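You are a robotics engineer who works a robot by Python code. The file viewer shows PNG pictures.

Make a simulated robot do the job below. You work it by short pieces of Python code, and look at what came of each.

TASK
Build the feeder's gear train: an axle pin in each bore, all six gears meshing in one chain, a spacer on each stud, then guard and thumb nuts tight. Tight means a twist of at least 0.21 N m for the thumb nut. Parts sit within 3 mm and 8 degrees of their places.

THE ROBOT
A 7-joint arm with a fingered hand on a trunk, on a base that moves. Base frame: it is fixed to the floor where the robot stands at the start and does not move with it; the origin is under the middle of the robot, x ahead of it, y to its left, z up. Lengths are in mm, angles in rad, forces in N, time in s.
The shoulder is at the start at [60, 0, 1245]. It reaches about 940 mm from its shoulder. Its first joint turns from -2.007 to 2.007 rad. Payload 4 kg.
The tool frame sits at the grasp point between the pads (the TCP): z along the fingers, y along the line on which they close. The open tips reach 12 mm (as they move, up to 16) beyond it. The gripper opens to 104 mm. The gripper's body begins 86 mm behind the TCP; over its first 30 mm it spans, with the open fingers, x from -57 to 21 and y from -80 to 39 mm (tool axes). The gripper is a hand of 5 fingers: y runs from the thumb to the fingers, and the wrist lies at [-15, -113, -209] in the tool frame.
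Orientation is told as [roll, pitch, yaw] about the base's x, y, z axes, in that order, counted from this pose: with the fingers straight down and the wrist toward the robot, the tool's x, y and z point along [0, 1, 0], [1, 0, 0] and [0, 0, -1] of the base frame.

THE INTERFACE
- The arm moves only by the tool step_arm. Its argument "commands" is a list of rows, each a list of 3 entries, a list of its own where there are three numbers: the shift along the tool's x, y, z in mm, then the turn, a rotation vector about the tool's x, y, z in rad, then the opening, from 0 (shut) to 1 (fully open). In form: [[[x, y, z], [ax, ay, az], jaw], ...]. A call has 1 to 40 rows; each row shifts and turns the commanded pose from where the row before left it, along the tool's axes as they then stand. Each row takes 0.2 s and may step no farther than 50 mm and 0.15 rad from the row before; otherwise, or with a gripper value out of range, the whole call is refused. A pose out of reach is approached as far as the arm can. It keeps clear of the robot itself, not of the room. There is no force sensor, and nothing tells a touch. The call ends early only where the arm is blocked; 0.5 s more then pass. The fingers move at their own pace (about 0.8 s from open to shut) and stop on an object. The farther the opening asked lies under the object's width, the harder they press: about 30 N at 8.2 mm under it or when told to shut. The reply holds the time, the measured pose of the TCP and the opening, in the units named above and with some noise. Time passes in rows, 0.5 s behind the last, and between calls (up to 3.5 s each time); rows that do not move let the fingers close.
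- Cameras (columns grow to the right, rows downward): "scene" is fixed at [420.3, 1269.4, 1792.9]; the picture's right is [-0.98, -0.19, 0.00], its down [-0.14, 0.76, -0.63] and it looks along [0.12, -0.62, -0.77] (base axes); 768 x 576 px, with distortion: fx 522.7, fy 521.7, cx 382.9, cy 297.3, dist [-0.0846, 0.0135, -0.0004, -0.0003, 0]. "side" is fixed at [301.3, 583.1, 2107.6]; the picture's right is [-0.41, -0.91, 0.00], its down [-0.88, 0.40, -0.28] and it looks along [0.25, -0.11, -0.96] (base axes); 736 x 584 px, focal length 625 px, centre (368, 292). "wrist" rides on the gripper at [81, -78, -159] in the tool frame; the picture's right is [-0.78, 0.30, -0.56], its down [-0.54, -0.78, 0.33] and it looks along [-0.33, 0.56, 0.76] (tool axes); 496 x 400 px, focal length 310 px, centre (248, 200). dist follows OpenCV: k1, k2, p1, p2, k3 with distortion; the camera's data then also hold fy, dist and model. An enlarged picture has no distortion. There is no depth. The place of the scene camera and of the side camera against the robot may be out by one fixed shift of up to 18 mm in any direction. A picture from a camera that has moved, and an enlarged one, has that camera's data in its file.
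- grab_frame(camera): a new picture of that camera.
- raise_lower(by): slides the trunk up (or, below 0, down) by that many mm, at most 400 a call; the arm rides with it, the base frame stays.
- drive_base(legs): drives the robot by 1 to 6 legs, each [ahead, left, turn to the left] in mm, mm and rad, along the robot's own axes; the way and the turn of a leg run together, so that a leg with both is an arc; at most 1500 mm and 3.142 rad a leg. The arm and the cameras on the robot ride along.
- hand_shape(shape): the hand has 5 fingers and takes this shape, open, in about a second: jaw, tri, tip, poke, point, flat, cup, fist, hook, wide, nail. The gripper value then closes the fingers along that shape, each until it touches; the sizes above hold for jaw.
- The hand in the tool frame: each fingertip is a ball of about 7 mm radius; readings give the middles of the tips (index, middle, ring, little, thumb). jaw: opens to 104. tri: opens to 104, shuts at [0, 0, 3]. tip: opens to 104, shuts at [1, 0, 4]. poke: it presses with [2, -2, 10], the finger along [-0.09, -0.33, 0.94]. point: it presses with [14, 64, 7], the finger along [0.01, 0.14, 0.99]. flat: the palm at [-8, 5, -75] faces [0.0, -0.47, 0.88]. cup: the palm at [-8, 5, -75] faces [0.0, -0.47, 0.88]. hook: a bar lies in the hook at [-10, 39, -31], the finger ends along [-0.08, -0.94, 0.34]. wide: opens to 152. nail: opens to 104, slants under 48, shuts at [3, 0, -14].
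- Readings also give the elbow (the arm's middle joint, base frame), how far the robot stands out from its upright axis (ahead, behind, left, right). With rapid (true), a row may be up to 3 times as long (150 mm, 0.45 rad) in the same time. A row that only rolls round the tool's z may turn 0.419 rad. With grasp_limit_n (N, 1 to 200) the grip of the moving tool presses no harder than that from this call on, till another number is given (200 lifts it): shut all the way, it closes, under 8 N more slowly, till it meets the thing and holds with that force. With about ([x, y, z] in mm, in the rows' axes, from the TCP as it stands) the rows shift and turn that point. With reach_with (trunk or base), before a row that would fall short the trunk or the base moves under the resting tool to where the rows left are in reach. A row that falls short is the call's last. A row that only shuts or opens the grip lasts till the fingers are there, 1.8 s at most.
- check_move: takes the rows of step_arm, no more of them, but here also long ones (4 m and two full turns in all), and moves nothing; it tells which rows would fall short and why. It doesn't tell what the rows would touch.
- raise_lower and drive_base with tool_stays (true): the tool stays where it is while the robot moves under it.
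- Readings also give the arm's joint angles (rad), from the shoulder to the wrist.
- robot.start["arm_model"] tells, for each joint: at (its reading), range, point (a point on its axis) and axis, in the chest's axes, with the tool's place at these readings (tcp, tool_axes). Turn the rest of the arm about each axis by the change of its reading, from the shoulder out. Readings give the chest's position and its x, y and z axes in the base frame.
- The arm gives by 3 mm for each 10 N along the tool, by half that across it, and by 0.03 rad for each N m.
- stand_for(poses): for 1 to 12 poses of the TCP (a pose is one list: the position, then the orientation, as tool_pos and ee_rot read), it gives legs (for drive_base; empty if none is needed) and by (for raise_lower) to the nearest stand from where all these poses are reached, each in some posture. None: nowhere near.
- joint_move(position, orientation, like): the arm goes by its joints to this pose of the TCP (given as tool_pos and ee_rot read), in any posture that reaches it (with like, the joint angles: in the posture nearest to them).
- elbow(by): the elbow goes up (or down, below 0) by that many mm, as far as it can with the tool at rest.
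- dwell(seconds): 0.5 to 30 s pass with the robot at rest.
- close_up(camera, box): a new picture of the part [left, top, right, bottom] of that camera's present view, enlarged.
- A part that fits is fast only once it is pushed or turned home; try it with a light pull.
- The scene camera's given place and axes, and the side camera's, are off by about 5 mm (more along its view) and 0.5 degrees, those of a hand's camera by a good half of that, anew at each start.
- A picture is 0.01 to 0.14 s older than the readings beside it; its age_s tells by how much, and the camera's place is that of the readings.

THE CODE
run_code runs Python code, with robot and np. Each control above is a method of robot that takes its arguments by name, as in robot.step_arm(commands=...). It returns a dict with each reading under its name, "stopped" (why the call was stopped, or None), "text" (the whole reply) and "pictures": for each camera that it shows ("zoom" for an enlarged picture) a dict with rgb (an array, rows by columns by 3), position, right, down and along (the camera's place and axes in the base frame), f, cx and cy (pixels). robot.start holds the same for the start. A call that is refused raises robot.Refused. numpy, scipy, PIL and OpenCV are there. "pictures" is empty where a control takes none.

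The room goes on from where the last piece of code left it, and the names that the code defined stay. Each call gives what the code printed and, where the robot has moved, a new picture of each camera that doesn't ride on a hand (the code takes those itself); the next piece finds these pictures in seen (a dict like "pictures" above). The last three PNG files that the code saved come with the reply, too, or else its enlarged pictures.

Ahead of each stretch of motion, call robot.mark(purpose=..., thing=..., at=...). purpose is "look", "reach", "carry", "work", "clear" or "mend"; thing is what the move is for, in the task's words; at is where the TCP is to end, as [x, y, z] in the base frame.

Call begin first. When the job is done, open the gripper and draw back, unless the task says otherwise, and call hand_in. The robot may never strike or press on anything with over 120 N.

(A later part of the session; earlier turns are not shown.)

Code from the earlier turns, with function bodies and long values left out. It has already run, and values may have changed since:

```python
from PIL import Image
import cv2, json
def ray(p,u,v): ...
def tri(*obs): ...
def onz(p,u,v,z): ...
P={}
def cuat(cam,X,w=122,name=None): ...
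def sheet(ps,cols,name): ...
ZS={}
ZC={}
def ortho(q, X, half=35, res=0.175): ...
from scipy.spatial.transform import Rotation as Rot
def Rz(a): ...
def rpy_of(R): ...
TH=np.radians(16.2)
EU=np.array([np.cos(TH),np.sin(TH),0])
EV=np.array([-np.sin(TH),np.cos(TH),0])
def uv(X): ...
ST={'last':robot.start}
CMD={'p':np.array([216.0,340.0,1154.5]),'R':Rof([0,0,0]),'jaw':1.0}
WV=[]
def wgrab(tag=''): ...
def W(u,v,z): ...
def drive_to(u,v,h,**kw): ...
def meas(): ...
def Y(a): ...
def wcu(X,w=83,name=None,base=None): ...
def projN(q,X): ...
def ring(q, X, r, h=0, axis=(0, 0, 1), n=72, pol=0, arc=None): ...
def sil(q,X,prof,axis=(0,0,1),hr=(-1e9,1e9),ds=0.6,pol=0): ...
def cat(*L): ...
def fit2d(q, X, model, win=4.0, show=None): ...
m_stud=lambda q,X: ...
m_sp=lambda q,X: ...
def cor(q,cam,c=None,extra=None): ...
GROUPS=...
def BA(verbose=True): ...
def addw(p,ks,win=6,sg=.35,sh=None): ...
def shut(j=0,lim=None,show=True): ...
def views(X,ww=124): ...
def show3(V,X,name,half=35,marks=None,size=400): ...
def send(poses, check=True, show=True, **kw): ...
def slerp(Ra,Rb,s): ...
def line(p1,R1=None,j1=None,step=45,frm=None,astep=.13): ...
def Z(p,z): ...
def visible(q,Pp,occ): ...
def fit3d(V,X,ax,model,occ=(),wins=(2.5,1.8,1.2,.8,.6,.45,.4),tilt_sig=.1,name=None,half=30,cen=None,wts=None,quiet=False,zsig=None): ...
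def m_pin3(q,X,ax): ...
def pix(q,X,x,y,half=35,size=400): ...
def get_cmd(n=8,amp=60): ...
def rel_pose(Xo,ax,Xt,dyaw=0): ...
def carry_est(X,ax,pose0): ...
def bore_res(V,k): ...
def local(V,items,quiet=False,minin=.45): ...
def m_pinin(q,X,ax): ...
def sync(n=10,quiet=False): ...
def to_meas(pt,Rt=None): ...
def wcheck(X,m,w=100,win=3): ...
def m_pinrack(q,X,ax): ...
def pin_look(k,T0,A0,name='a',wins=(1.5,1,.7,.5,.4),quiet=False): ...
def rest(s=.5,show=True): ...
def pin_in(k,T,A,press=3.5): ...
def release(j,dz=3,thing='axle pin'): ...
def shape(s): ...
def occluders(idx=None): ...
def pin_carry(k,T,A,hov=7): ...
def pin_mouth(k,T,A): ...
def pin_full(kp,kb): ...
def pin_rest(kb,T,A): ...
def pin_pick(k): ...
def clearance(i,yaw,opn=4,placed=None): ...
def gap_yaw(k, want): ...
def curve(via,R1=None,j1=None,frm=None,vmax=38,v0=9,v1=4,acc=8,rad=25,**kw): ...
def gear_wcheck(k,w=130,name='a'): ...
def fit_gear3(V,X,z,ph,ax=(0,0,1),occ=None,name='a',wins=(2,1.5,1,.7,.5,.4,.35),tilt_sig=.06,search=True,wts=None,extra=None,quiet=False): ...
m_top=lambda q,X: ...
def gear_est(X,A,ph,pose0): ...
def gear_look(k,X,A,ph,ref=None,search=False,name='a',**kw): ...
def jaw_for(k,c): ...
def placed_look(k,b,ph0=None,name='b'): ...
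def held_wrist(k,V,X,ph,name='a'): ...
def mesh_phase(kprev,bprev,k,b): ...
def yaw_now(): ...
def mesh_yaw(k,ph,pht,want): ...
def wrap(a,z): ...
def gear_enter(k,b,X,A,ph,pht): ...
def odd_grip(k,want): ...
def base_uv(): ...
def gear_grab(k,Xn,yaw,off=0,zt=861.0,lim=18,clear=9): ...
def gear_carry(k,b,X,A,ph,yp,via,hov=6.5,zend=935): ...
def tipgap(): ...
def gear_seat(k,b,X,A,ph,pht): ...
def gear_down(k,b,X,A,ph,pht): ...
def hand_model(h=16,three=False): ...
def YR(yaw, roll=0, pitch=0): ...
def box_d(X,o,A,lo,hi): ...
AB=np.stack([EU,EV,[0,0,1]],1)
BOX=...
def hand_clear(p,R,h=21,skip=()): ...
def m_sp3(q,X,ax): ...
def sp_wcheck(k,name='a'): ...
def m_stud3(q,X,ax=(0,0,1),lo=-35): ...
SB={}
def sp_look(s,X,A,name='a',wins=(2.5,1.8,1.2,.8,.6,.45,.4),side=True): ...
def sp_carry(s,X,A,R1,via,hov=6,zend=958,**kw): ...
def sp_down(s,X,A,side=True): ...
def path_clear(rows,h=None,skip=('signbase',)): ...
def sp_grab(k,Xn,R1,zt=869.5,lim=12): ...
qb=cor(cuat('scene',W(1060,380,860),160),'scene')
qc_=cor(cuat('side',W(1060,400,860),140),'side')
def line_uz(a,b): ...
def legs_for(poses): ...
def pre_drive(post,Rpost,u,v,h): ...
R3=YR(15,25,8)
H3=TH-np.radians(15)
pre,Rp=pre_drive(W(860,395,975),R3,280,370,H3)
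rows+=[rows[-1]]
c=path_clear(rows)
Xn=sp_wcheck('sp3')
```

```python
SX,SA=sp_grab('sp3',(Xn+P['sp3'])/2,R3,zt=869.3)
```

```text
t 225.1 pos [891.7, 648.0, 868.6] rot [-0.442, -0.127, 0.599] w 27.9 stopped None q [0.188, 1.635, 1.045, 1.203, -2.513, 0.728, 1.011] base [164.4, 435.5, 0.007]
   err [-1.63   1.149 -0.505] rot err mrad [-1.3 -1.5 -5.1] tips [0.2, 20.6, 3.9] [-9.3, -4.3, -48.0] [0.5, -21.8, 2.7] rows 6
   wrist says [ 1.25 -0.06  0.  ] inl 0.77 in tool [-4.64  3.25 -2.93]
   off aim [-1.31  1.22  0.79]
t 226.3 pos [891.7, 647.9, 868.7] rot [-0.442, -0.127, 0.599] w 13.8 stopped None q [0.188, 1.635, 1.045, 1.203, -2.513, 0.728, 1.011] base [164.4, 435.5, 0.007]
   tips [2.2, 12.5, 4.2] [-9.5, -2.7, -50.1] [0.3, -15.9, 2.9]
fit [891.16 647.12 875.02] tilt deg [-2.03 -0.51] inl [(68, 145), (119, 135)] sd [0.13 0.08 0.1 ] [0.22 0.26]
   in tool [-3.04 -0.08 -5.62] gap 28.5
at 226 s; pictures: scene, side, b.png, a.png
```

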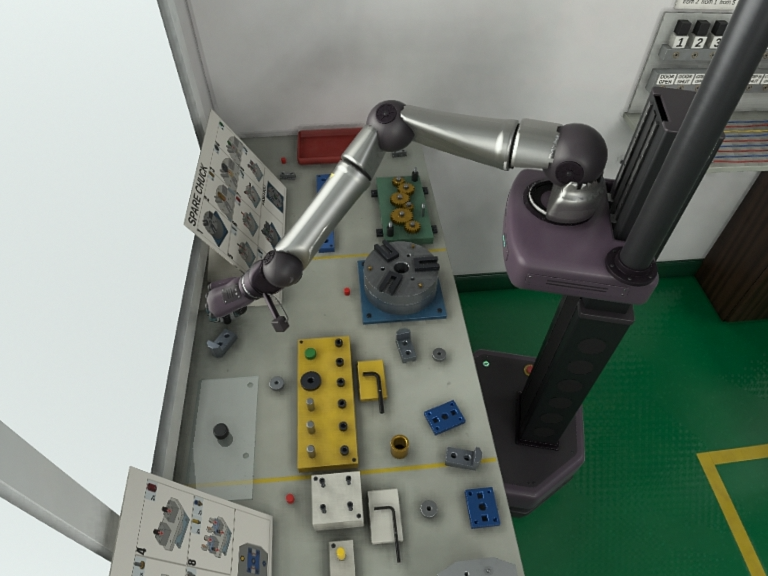

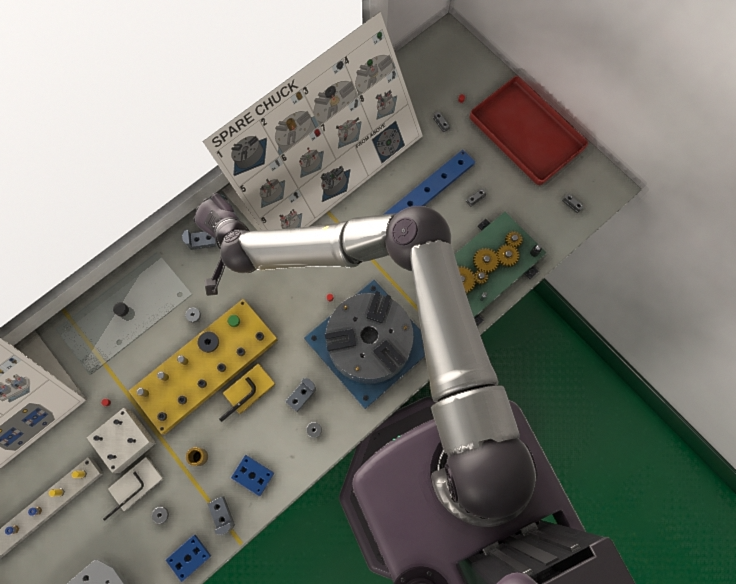

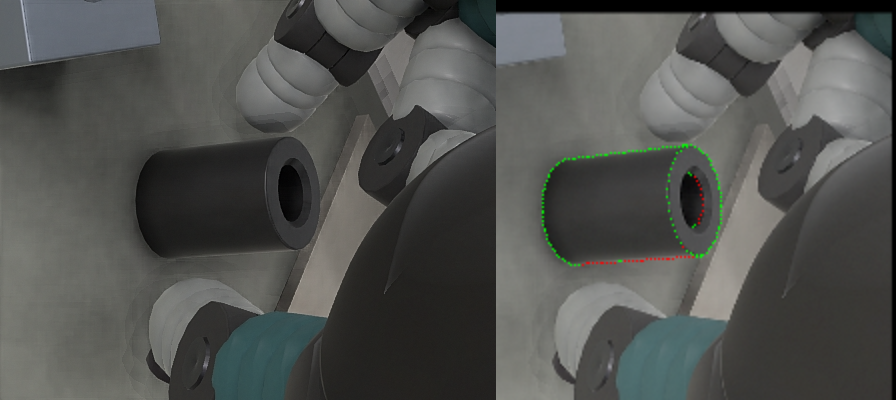

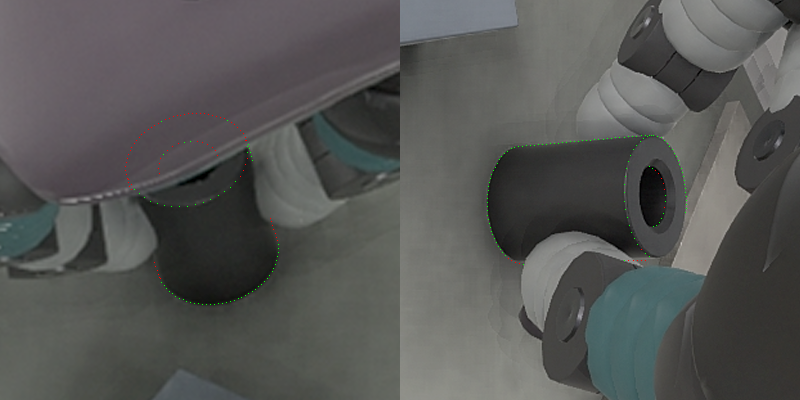

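```python
def rows_of(poses):
    p,R=CMD['p'].copy(),CMD['R'].copy();rows=[]
    for p1,R1,j in poses:
        rows.append([(R.T@(np.array(p1,float)-p)).tolist(),Rot.from_matrix(R.T@R1).as_rotvec().tolist(),float(np.clip(j,0,1))]);p,R=np.array(p1,float),R1
    return rows
def chk(poses): return robot.check_move(commands=rows_of(poses))['text'].split('\n')[0]
pose0=meas();tt=pose0[1].T@(SX-24.6*SA-pose0[0])
via=[Z(CMD['p']+4*EV-12*EU,955),W(860,385,980)]
for y in (-40,-20,20,38,55,70):
    Rt=YR(y,25,8);tgt=P['s2top']+[0,0,6]-Rt@tt
    rows=curve(via+[Z(tgt,972),tgt],Rt,v0=6,vmax=44,rad=28,rs=(.2,.85));rows+=line(tgt-[0,0,48],frm=rows[-1],step=16)
    print(y,path_clear(rows),len(rows),chk(rows)[:220])
```

```text
-40 (16, 'jaw') 25 every row is in reach
-20 (16, 'jaw') 25 would fall short: row 20, 21, 23, 24, 25 (row 20: joint 1, 5 at its end (1 is at the shoulder); short by 11.0 mm and 0.017 rad; another posture of the arm reaches the last pose; with reach_with the robot looks for a plac
20 (16, 'jaw') 25 would fall short: row 19 (row 19: joint 1, 5 at its end (1 is at the shoulder); short by 10.0 mm and 0.017 rad; another posture of the arm reaches the last pose; with reach_with the robot looks for a place from which the
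38 (16, 'jaw') 25 every row is in reach
55 (16, 'jaw') 25 every row is in reach
70 (16, 'jaw') 25 every row is in reach
at 226 s; pictures: scene, side
```

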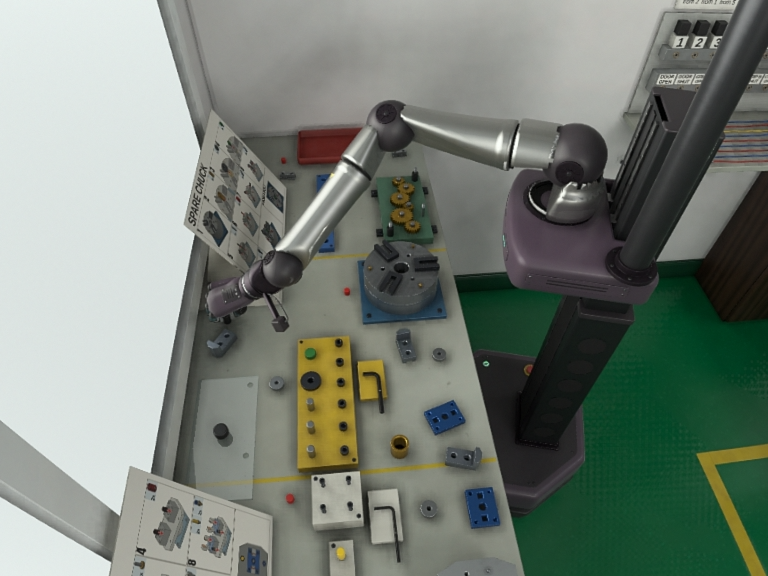

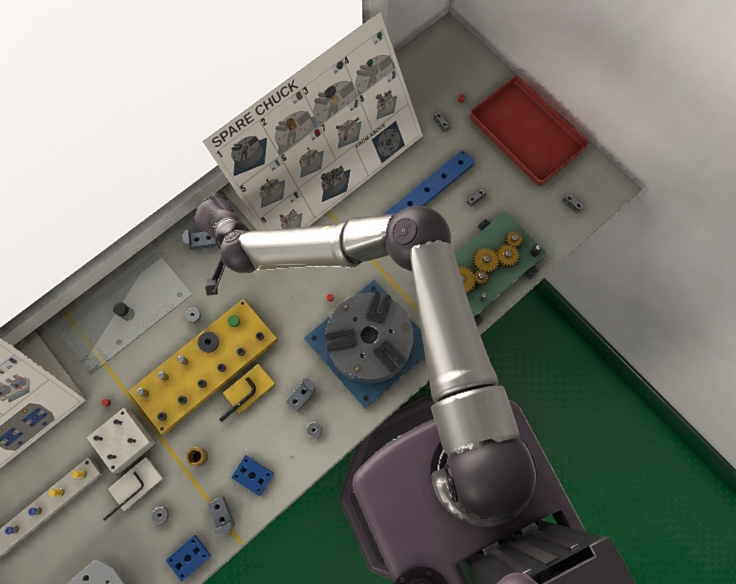

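```python
SX,SA=sp_carry('s2top',SX,np.array([0,0,1.]),YR(50,25,8),via,zend=972,side=False)
```

```text
t 232.1 pos [511.1, 233.0, 938.6] rot [-0.44, -0.127, 1.216] w 12.9 stopped None q [1.546, 0.998, 0.511, 2.035, -2.459, -0.635, -0.007] base [164.4, 435.5, 0.007]
   err [-0.038  0.201  1.874] rot err mrad [ 0.5 -0.1  1.3] tips [0.6, 12.7, 4.4] [-9.3, -2.2, -58.6] [0.7, -14.9, 3.1] rows 23
   sync drift [-0.53 -0.02  0.22] [0.9 3.6 0.3] meas-cmd [0.49 0.22 1.65]
   wrist on stud [0.48 1.26] 0.96
fit [512.36 230.86 943.19] tilt deg [ 0.83 -4.13] inl [(44, 57), (100, 123)] sd [0.12 0.08 0.06] [0.31 0.35]
   bottom - stud top [0.89 0.78 6.21]
at 232 s; pictures: scene, side, a.png
```

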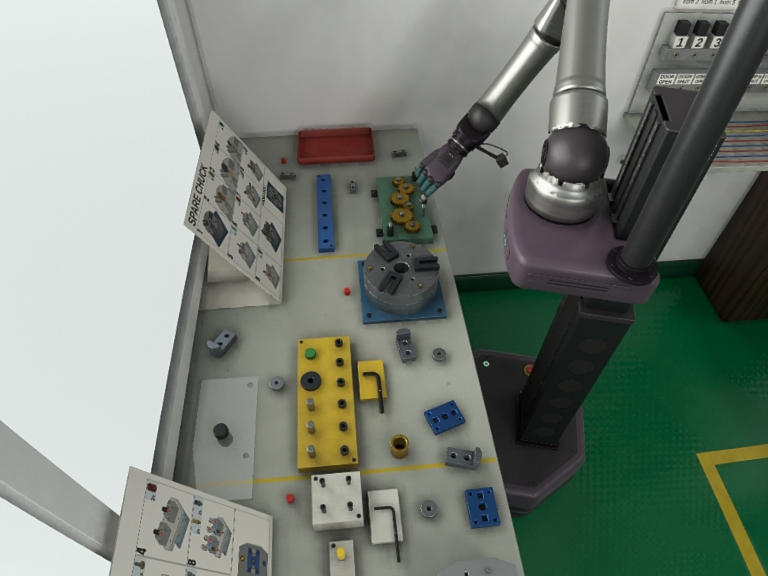

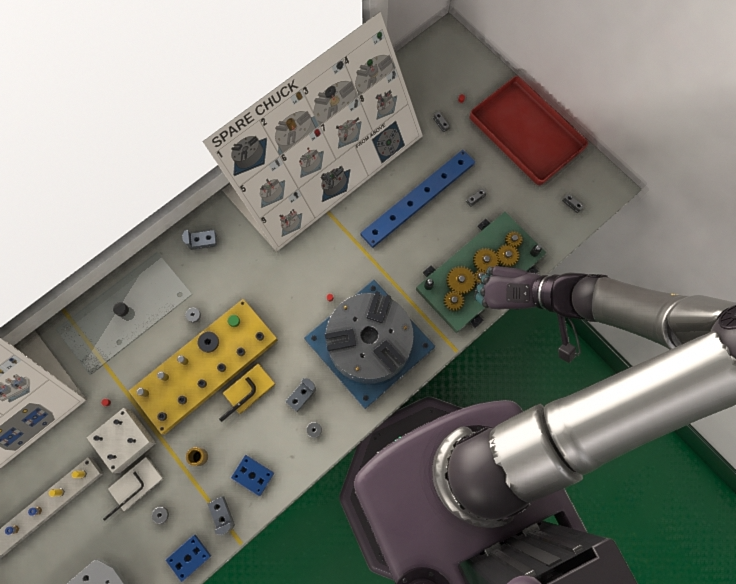

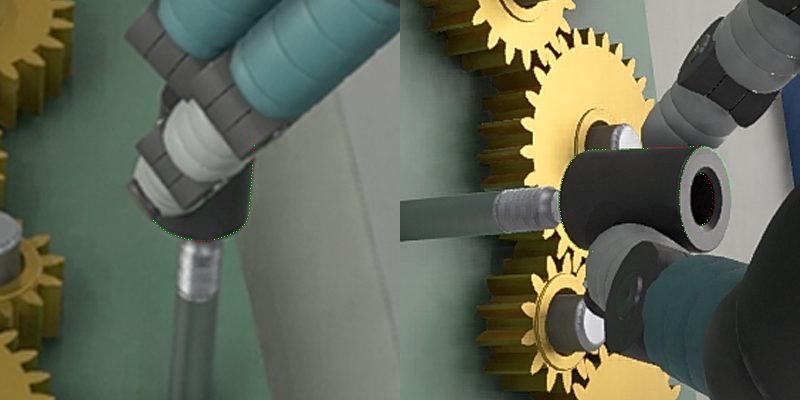

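```python
sp_down('s2top',SX,SA,side=False)
```

```text
t 233.8 pos [510.6, 233.6, 923.7] rot [-0.475, -0.064, 1.217] w 12.9 stopped None q [1.539, 1.019, 0.506, 2.065, -2.391, -0.543, -0.131] base [164.4, 435.5, 0.007]
   err [1.021 0.102 1.053] rot err mrad [ 1.1  2.1 -1.2] tips [0.6, 12.7, 4.4] [-9.3, -2.2, -58.6] [0.7, -14.9, 3.1] rows 6
   wrist on stud [0.25 0.73] 0.99
fit [511.87 231.68 928.73] tilt deg [ 0.18 -0.27] inl [(45, 61), (116, 121)] sd [0.12 0.08 0.07] [0.32 0.35]
   bottom - stud top [ 0.68 -0.05 -8.32]
t 235.3 pos [509.6, 233.0, 889.4] rot [-0.475, -0.064, 1.217] w 12.7 stopped None q [1.532, 1.126, 0.483, 2.019, -2.384, -0.501, -0.197] base [164.4, 435.5, 0.007]
   err [ 0.453 -0.566  0.932] rot err mrad [ 1.1  2.1 -1.2] tips [0.6, 12.7, 4.4] [-9.3, -2.2, -58.6] [0.7, -14.9, 3.1] rows 6
   pred top [-0.24 -0.77 23.18]
fit [511.74 230.58 894.75] tilt deg [-0.22 -0.14] inl [(41, 59), (0, 98)] sd [0.12 0.15 0.13] [0.47 0.35]
   top - foot [ 0.62 -1.27 23.5 ]
at 235 s; pictures: scene, side, b.png, a.png
```

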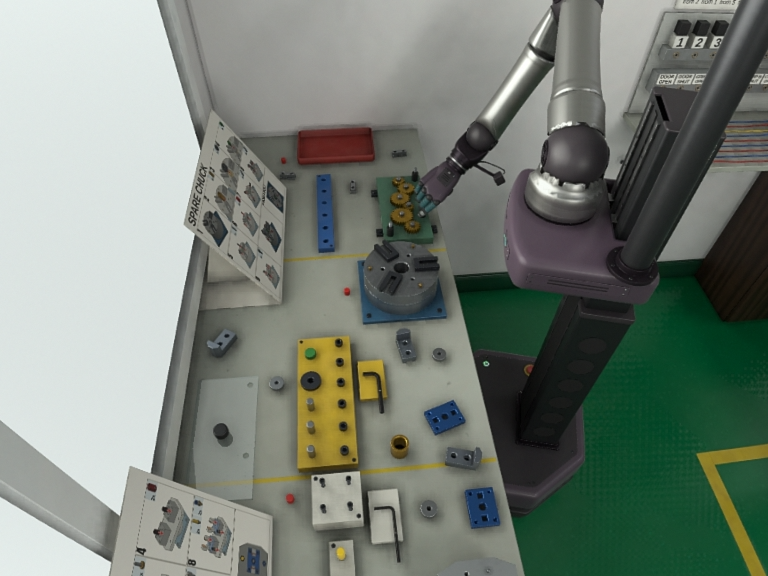

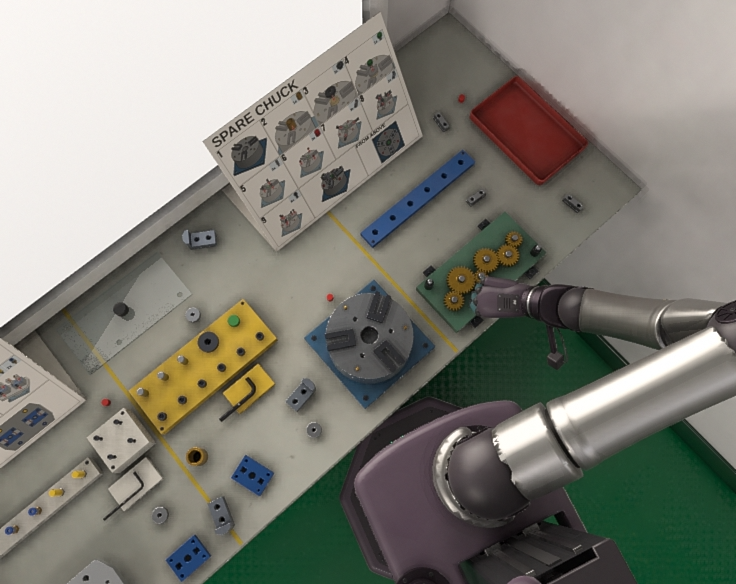

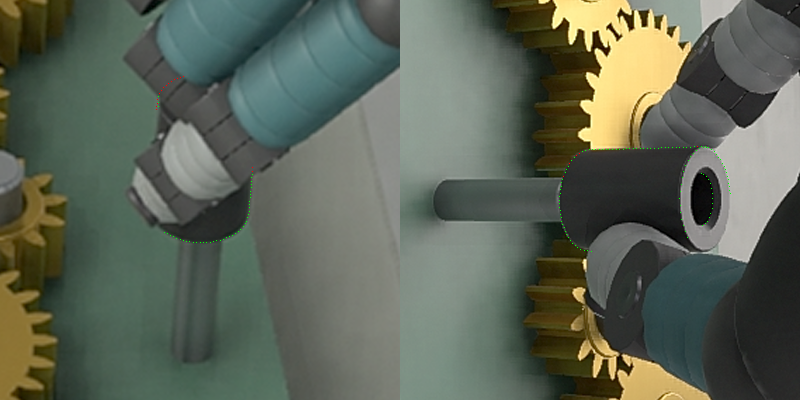

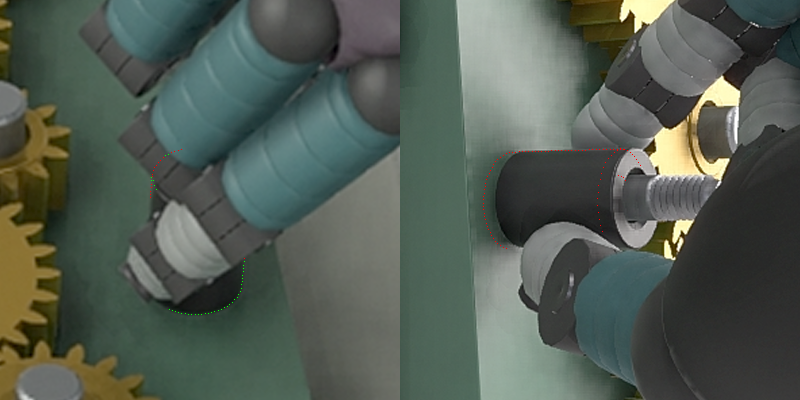

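```python
Xk=W(1021,652,878)
qs=cor(cuat('side',Xk),'side');qc=cor(cuat('scene',Xk,128),'scene')
KN=[(11.5,0),(13.5,-.8),(14.5,-3),(14.5,-14)]
ims=show3([qs,qc],Xk-[0,0,5],None,half=40,size=600);sheet(ims,2,'a')
ims=[]
for k in ('gh1','gh2','gh3'):
    for cam in ('side','scene'):
        q=cor(cuat(cam,P[k],122 if cam=='side' else 128),cam);(ZS if cam=='side' else ZC)[k]=q['raw'];X=onz(q,*projN(q,P[k]),854)
        ims.append(ortho(q,X,15,.1))
sheet(ims[0::2]+ims[1::2],3,'b')
gs=cor(cuat('side',Xk,170,'c'),'side')
```

```text
at 235 s; pictures: a.png, b.png, c.png
```

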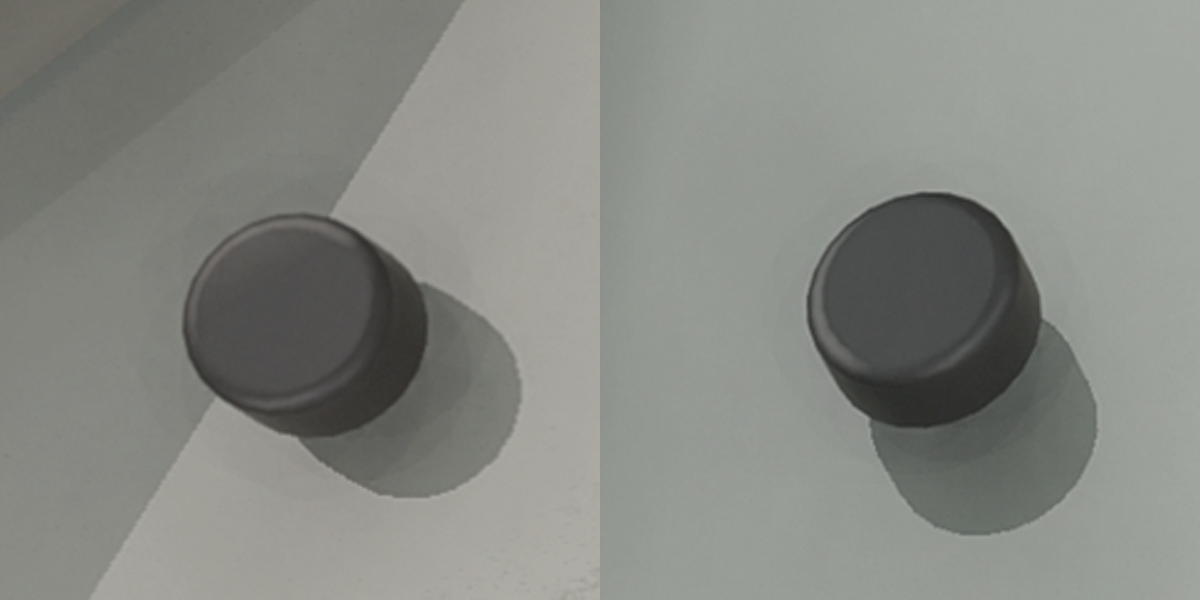

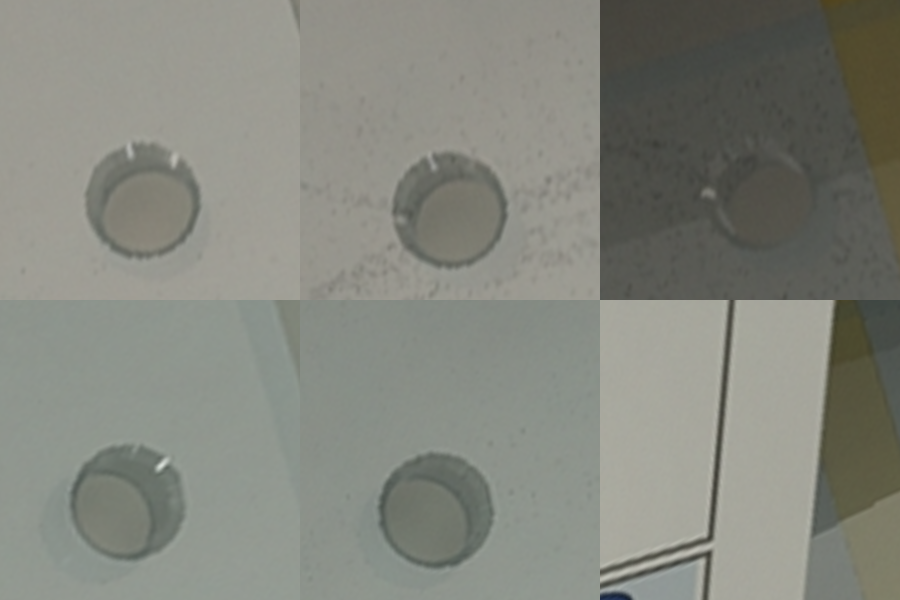

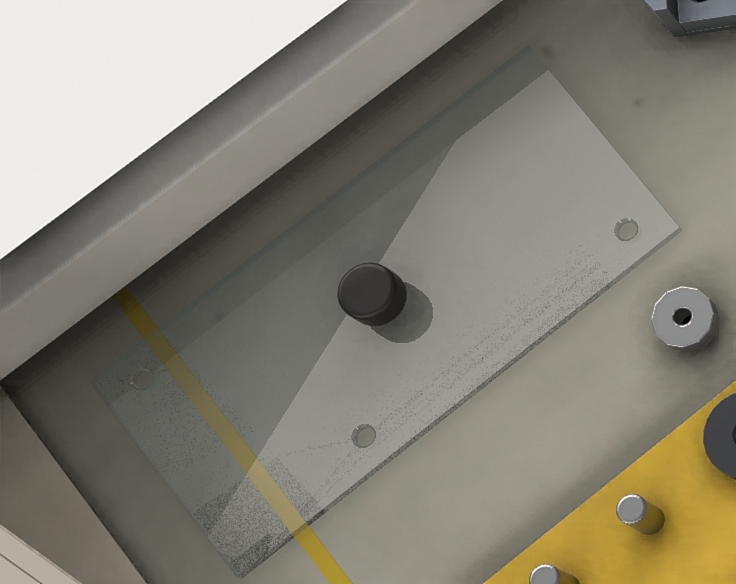

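```python
sh=[]
for k in ('gh1','gh2'):
    o=[]
    for cam,Zd in (('side',ZS),('scene',ZC)):
        q=cor(Zd[k],cam);X=onz(q,*projN(q,P[k]),854);c,*e=fit2d(q,X,lambda q,X:ring(q,X,5.65,0,pol=1),7,show=sh);o.append((q,*c))
    X,e=tri(*o);P[k]=X;print(k,X.round(2),uv(X).round(1),np.round(e,2))
q=cor(ZS['gh3'],'side');X=onz(q,*projN(q,P['gh3']),854)+[-4.5,-1.2,0];c,*e=fit2d(q,X,lambda q,X:ring(q,X,5.4,0),2,show=sh);P['gh3']=onz(q,*c,P['gh1'][2]);print(P['gh3'],e)
sheet(sh,5,'b')
def rigid2(A,B):
    A=np.array(A)[:,:2];B=np.array(B)[:,:2];a=A-A.mean(0);b=B-B.mean(0);th=np.arctan2(np.sum(a[:,0]*b[:,1]-a[:,1]*b[:,0]),np.sum(a*b));R=Rz(th)[:2,:2];return th,B.mean(0)-R@A.mean(0),b-a@R.T
th,t,res=rigid2([P[k] for k in ('gh1','gh2','gh3')],[P[k] for k in GROUPS[5]]);print(np.degrees(th),res)
best=None
for Hh in (12,13,14,15,16):
    KN=[(11.6,0),(13.2,-.6),(14,-2.2),(14,-Hh+2.2),(13.2,-Hh+.6),(11.6,-Hh)];m_kn=lambda q,X,ax:sil(q,X,KN,ax,ds=.7,pol=1)
    X,A=fit3d([qs,qc],W(1021,652,879),[0,0,1],m_kn,tilt_sig=1e-4,wins=(4,3,2,1.2,.8,.5,.4),cen=-7,half=25);print(Hh,uv(X))
for nm,c_ in (('FR',(680,229)),('BR',(530,44)),('BL',(92,381)),('FL',(241,575))): print(nm,uv(onz(gs,*c_,854)).round(0))
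```

```text
gh1 [782.39 794.8  855.12] [973.1 545.  855.1] [0.08 0.08]
gh2 [737.91 941.11 855.29] [971.2 697.9 855.3] [0.01 0.01]
[ 807.302 1028.483  855.121] [np.float64(0.10221786635969846), np.float64(0.6805555555555556), np.float64(-0.030971498935134133)]
-0.18088273655805726 [[ 0.051  0.178]
 [-0.063  0.025]
 [ 0.012 -0.204]]
fit [795.12 911.47 880.62] tilt deg [-0. -0.] inl [(89, 134), (77, 134)] sd [0.06 0.04 0.12] [0.01 0.01]
12 [1017.839  653.451  880.619]
fit [795.09 911.49 880.67] tilt deg [-0. -0.] inl [(86, 135), (78, 135)] sd [0.06 0.04 0.12] [0.01 0.01]
13 [1017.814  653.477  880.669]
fit [795.   911.45 878.48] tilt deg [0. 0.] inl [(86, 136), (95, 136)] sd [0.06 0.04 0.11] [0.01 0.01]
14 [1017.725  653.461  878.48 ]
fit [795.02 911.45 879.56] tilt deg [-0.  0.] inl [(99, 137), (96, 138)] sd [0.05 0.03 0.11] [0.01 0.01]
15 [1017.739  653.461  879.559]
fit [795.04 911.46 880.55] tilt deg [-0. -0.] inl [(136, 139), (139, 139)] sd [0.05 0.03 0.1 ] [0.01 0.01]
16 [1017.764  653.456  880.55 ]
FR [957. 525. 854.]
BR [1082.  525.  854.]
BL [1078.  781.  854.]
FL [954. 779. 854.]
at 235 s; pictures: b.png
```

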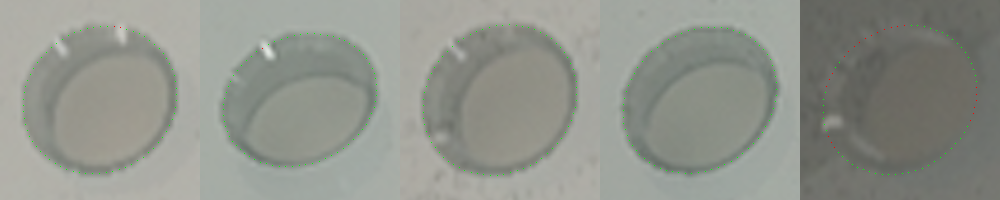

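```python
P['knob']=np.array([795.04,911.46,880.55]);KN=[(11.6,0),(13.2,-.6),(14,-2.2),(14,-13.8),(13.2,-15.4),(11.6,-16)]
GH0=np.array([P[k] for k in ('gh1','gh2','gh3')]);GH0[:,2]=855.2
# hole pattern taken from the studs, laid on the guard
GH=np.array([np.r_[Rz(-th)[:2,:2]@(P[k][:2]-t),855.2] for k in GROUPS[5]])-P['knob']
GC=np.array([W(957,525,855.2),W(1082,525,855.2),W(1078,781,855.2),W(954,779,855.2)])-P['knob'];TH_G=th;KT=np.r_[Rz(th)[:2,:2]@P['knob'][:2]+t,0];print(GH,uv(KT))
send(release(.26,1.3,'spacer'),check=False,show=False)
robot.mark(purpose='reach',thing='guard',at=Z(P['knob'],877).tolist())
rows=curve([Z(CMD['p'],975),W(760,300,990),W(985,635,950),W(998,646,916)],Y(20),.6,v0=6,vmax=46,rad=35,rs=(.12,.8),js=(.3,1));c=path_clear(rows);print(c,len(rows));assert c[0]>12
send(rows);shape('tri');sync()
wgrab();q=cor(wcu(P['knob']-[0,0,8],150,base=cor(WV[-1],'wrist'),name='a'),'wrist')
c,*e=fit2d(q,P['knob'],lambda q,X:sil(q,X,KN,ds=.7,pol=1),4);Xn=onz(q,*c,P['knob'][2]);print(Xn-P['knob'],e)
ims=[]
for k in GROUPS[5]:
    Vv=[cor(cuat('side',SB[k]),'side'),cor(cuat('scene',SB[k],128),'scene')]
    X,A=fit3d(Vv,SB[k]+[0,0,24.5],[0,0,1],m_sp3,[(SB[k]+[0,0,29],P[k],4.5)],cen=-5,half=30,tilt_sig=.01,wins=(1.2,.8,.5,.4));print(k,(X-SB[k]).round(2));ims+=ST['ims']
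sheet([cv2.resize(i,(300,300)) for i in ims[0::2]+ims[1::2]],3,'b')
```

```text
[[ -12.602 -116.485  -25.35 ]
 [ -57.189   29.672  -25.35 ]
 [  12.275  116.819  -25.35 ]] [602.007  35.453   0.   ]
(32, 'chuck') 24
t 242.9 pos [778.5, 900.6, 916.9] rot [-0.001, 0.001, 0.629] w 64.1 stopped None q [-0.175, 1.714, 1.447, 0.99, -2.061, 0.867, 0.757] base [164.4, 435.5, 0.007]
   err [0.355 1.817 0.9  ] rot err mrad [-1.4  0.2 -2.8] tips [0.1, 38.1, 3.4] [-7.8, -2.5, -47.0] [0.3, -38.9, 2.6] rows 24
   shape tri [[8.2, 57.3, 2.3], [-10.1, 54.0, 4.1], [-25.1, -6.1, -55.3], [-35.5, -7.5, -61.7], [-0.3, -58.9, 1.8]]
   sync drift [1.01 1.16 0.73] [ 4.7 -2.3  1.1] meas-cmd [-0.36  0.35  0.17]
[ 2.296 -0.994  0.   ] [np.float64(0.09779679408682569), np.float64(0.9548872180451128), np.float64(-0.021783293465706552)]
fit [555.43  85.98 895.63] tilt deg [-0.32  0.64] inl [(107, 135), (0, 159)] sd [0.11 0.2  0.44] [0.24 0.23]
s1top [ 0.18  0.42 24.38]
fit [511.39 232.39 896.21] tilt deg [-0.13  0.75] inl [(111, 128), (130, 154)] sd [0.05 0.08 0.1 ] [0.19 0.17]
s2top [ 0.27  0.54 24.96]
fit [581.21 319.27 895.91] tilt deg [-0.23  0.56] inl [(103, 128), (122, 155)] sd [0.06 0.08 0.1 ] [0.2  0.18]
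s3top [ 0.35  0.49 24.67]
at 247 s; pictures: scene, side, a.png, b.png
```

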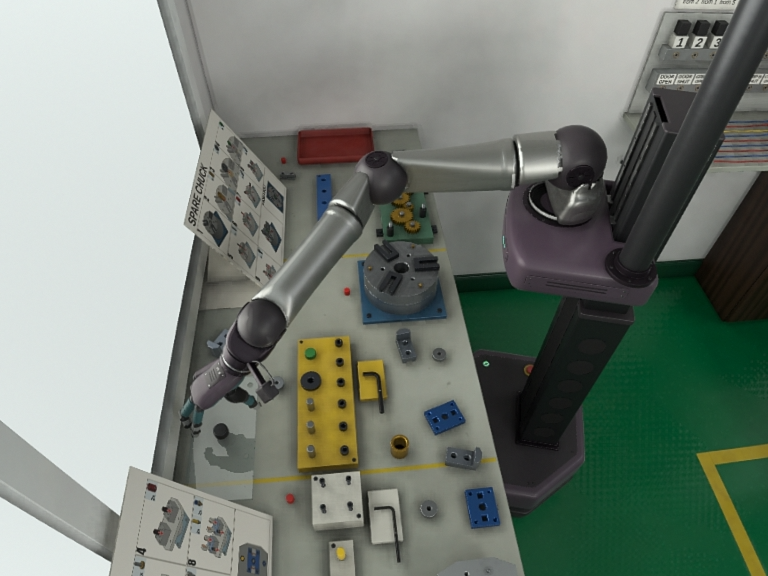

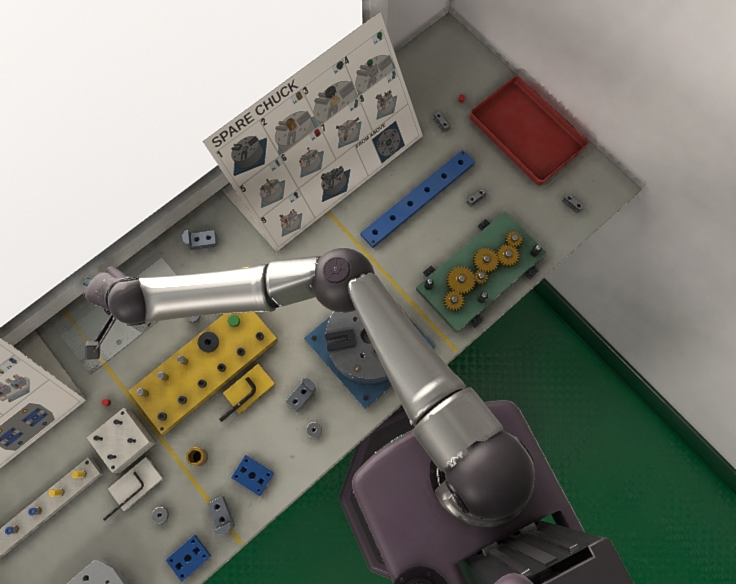

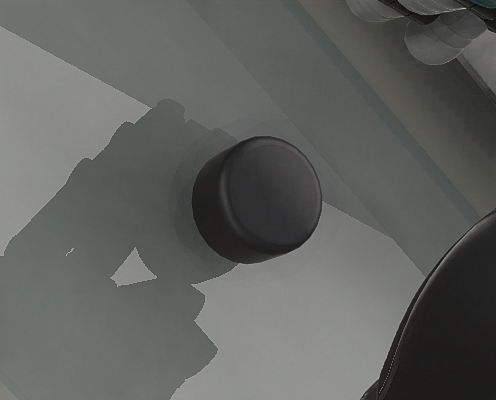

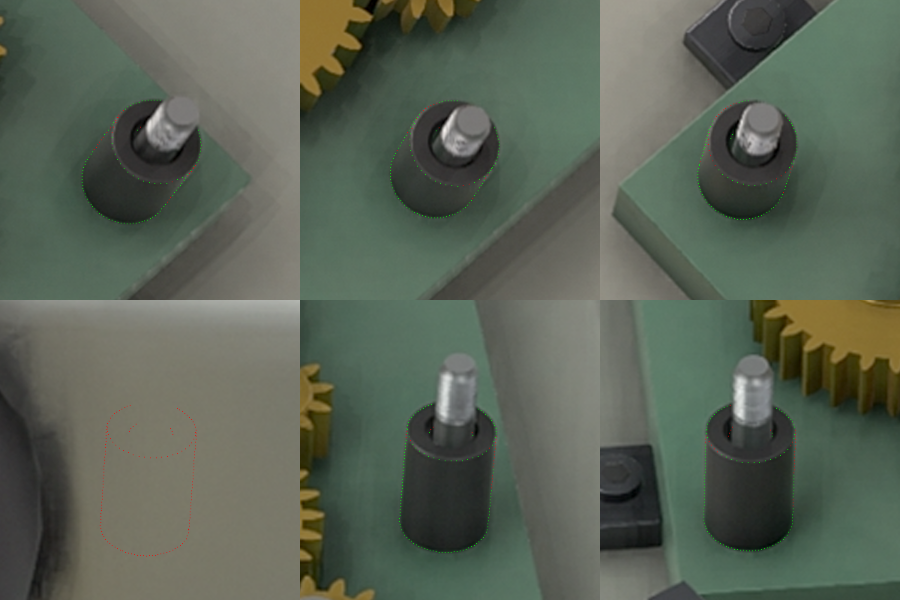

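```python
for i in range(1,7):
    b=P['b%d'%i];q=cor(cuat('side',b),'side');c,*e=fit2d(q,P['t%d'%i],m_top,2.5);print(i,((c-projN(q,P['t%d'%i]))*((b-q['position'])@q['along'])/q['f']).round(2),round(e[1],2))
R1=Y(20);g=Z(P['knob']+[1.3,-.9,0],877.3)-R1@[0,1,0]
rows=curve([Z(g,902),g],R1,.40,v0=6,acc=5,vmax=16,rad=10,js=(0,.5));rows+=[(g,R1,.37)]
send(rows)
wgrab();q=cor(wcu(P['knob']-[0,0,8],150,base=cor(WV[-1],'wrist'),name='b'),'wrist');occ=occluders()
def m_kn(q,X,ax=(0,0,1)): return sil(q,X,KN,ax,ds=.7)
c,*e=fit2d(q,P['knob'],lambda q,X:tuple(a[visible(q,m_kn(q,X)[0],occ)] for a in m_kn(q,X)),4);Xn=onz(q,*c,P['knob'][2]);p,R=meas();print(Xn-P['knob'],e,'in tool',R.T@(Xn-p))
V=views(P['knob']-[0,0,8],180);show3(V,P['knob']-[0,0,8],'a',half=45);
```

```text
1 [-0.27 -0.58] 0.63
2 [-0.95 -0.13] 0.69
3 [-0.19  0.17] 0.71
4 [-0.06  0.34] 0.71
5 [-0.55  0.21] 0.73
6 [-0.48  0.02] 0.68
t 251.9 pos [794.4, 907.7, 877.1] rot [-0.002, 0.003, 0.63] w 39.6 stopped None q [-0.243, 1.768, 1.426, 0.834, -2.028, 0.785, 0.689] base [164.4, 435.5, 0.007]
   err [-1.133 -2.269 -0.2  ] rot err mrad [-3.4  1.2 -1.8] tips [9.0, 25.9, 3.7] [-8.3, 26.4, 4.3] [0.3, -26.9, 2.9] rows 7
[ 0.594 -0.888  0.   ] [np.float64(0.10675804398916237), np.float64(0.8863636363636364), np.float64(-0.029267999505797962)] in tool [ 1.587  2.679 -3.461]
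at 252 s; pictures: scene, side, b.png, a.png
```

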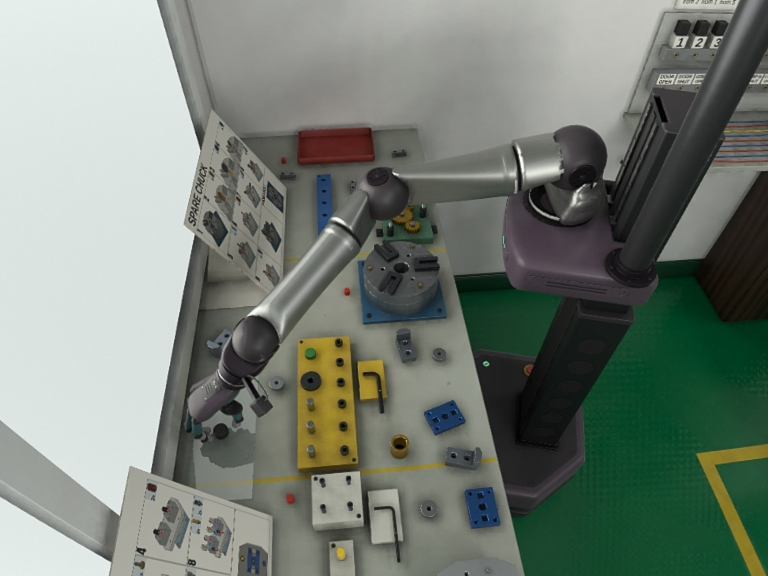

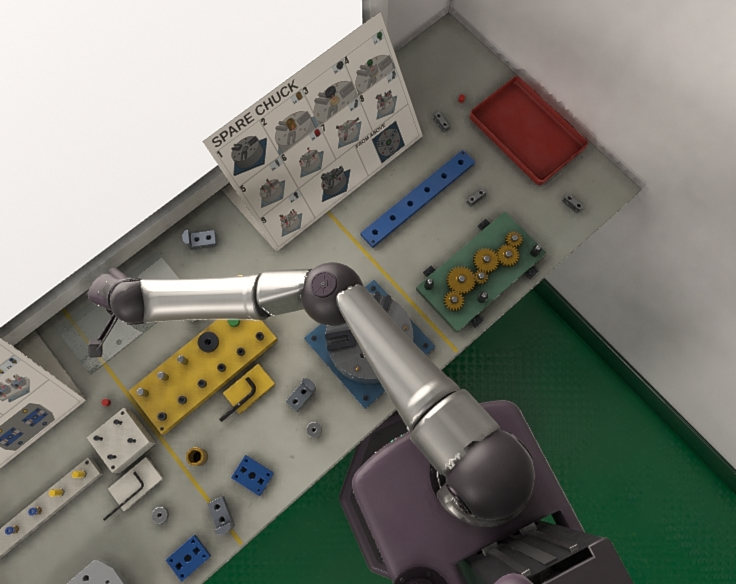

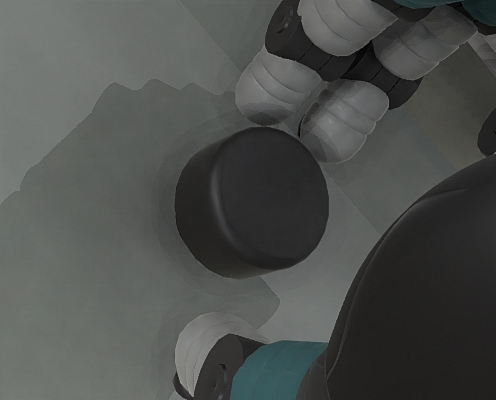

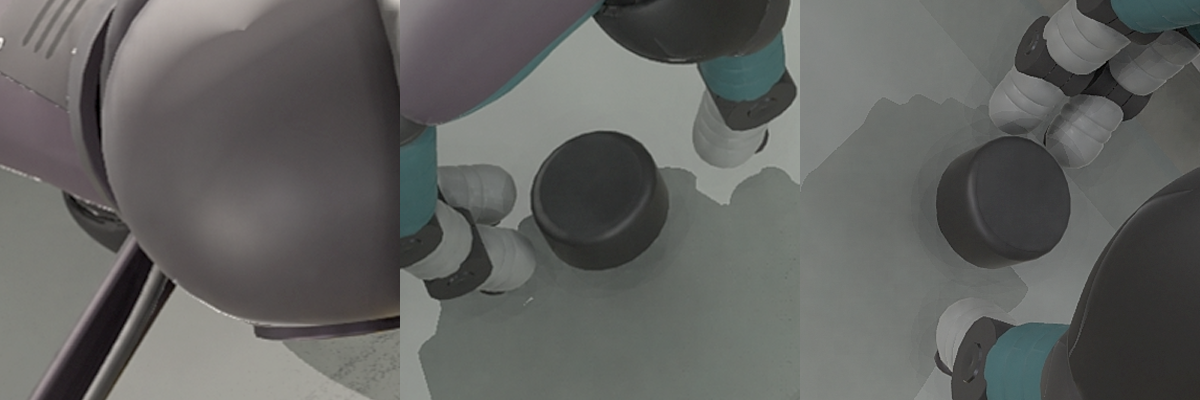

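```python
p,R=meas();send([(CMD['p']+R@[.9,.9,.8],CMD['R'],.33)],check=False)
shut(0,25)
def guard_pts(q,K,R,edges=True,holes=True):
    L=[]
    if holes:
        for h in GH: L.append(ring(q,K+R@h,5.65,0,R[:,2],n=30))
    if edges:
        for i in range(4):
            a,b=K+R@GC[i],K+R@GC[(i+1)%4];n=int(np.linalg.norm(b-a)/4);Pp=a+np.outer(np.linspace(.02,.98,n),b-a);T2=projN(q,b)-projN(q,a);N=np.tile([T2[1],-T2[0]]/np.linalg.norm(T2),(n,1));L.append((Pp,N,np.zeros(n)))
    return cat(*L)
V=views(P['knob']-[0,0,8],180);X,A=fit3d(V[1:],P['knob'],[0,0,1],m_kn,occluders(),name='a',cen=-8,half=40,tilt_sig=.01);p,R=meas();print('knob moved',X-P['knob'],'in tool',R.T@(X-p))
K0=X.copy();GPOSE=meas()
```

```text
t 252.7 pos [794.2, 909.5, 876.4] rot [-0.002, 0.003, 0.63] w 34.1 stopped None q [-0.25, 1.77, 1.424, 0.824, -2.026, 0.782, 0.688] base [164.4, 435.5, 0.007]
   err [-1.529 -1.724 -0.096] rot err mrad [-3.4  1.2 -1.8] tips [8.6, 23.9, 3.0] [-8.6, 22.2, 2.6] [-0.2, -21.0, 1.2] rows 1
t 254.1 pos [794.4, 909.6, 876.2] rot [-0.002, 0.003, 0.63] w 18.1 stopped None q [-0.25, 1.77, 1.424, 0.824, -2.028, 0.782, 0.688] base [164.4, 435.5, 0.007]
   tips [9.2, 18.1, 4.4] [-7.6, 17.3, 3.6] [0.5, -15.3, 3.0]
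fit [796.03 910.56 877.48] tilt deg [-0.04  0.11] inl [(81, 83), (28, 73)] sd [0.16 0.11 0.26] [0.52 0.56]
knob moved [ 0.986 -0.896 -3.069] in tool [-0.182  1.878 -1.286]
at 254 s; pictures: scene, side, a.png
```

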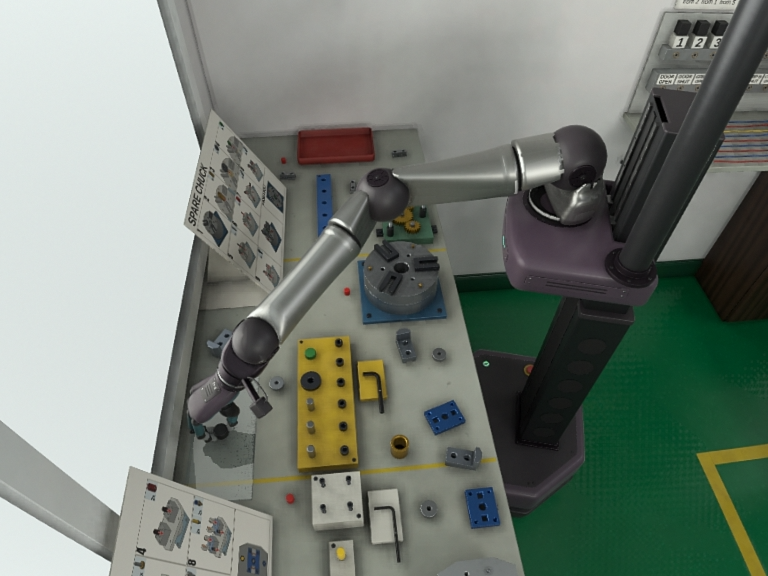

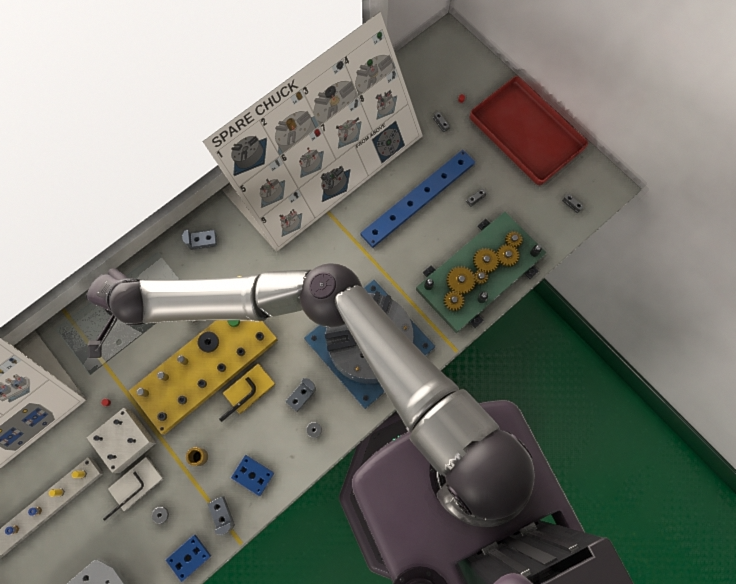

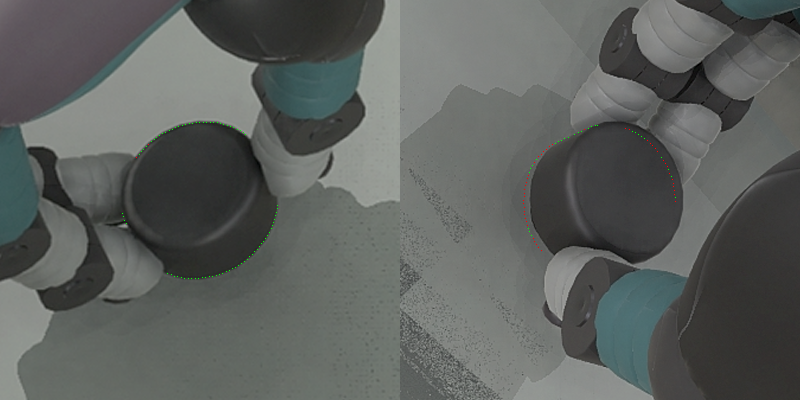

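```python
import inspect
a=robot.grab_frame(camera='scene')['pictures']['scene'];b=robot.grab_frame(camera='side')['pictures']['side'];w=wgrab()
Image.fromarray(a['rgb']).resize((1152,864),Image.LANCZOS).save('a.png');Image.fromarray(b['rgb']).resize((1104,876),Image.LANCZOS).save('b.png');Image.fromarray(w['rgb']).save('w.png')
```

```text
at 254 s; pictures: a.png, b.png, w.png
```

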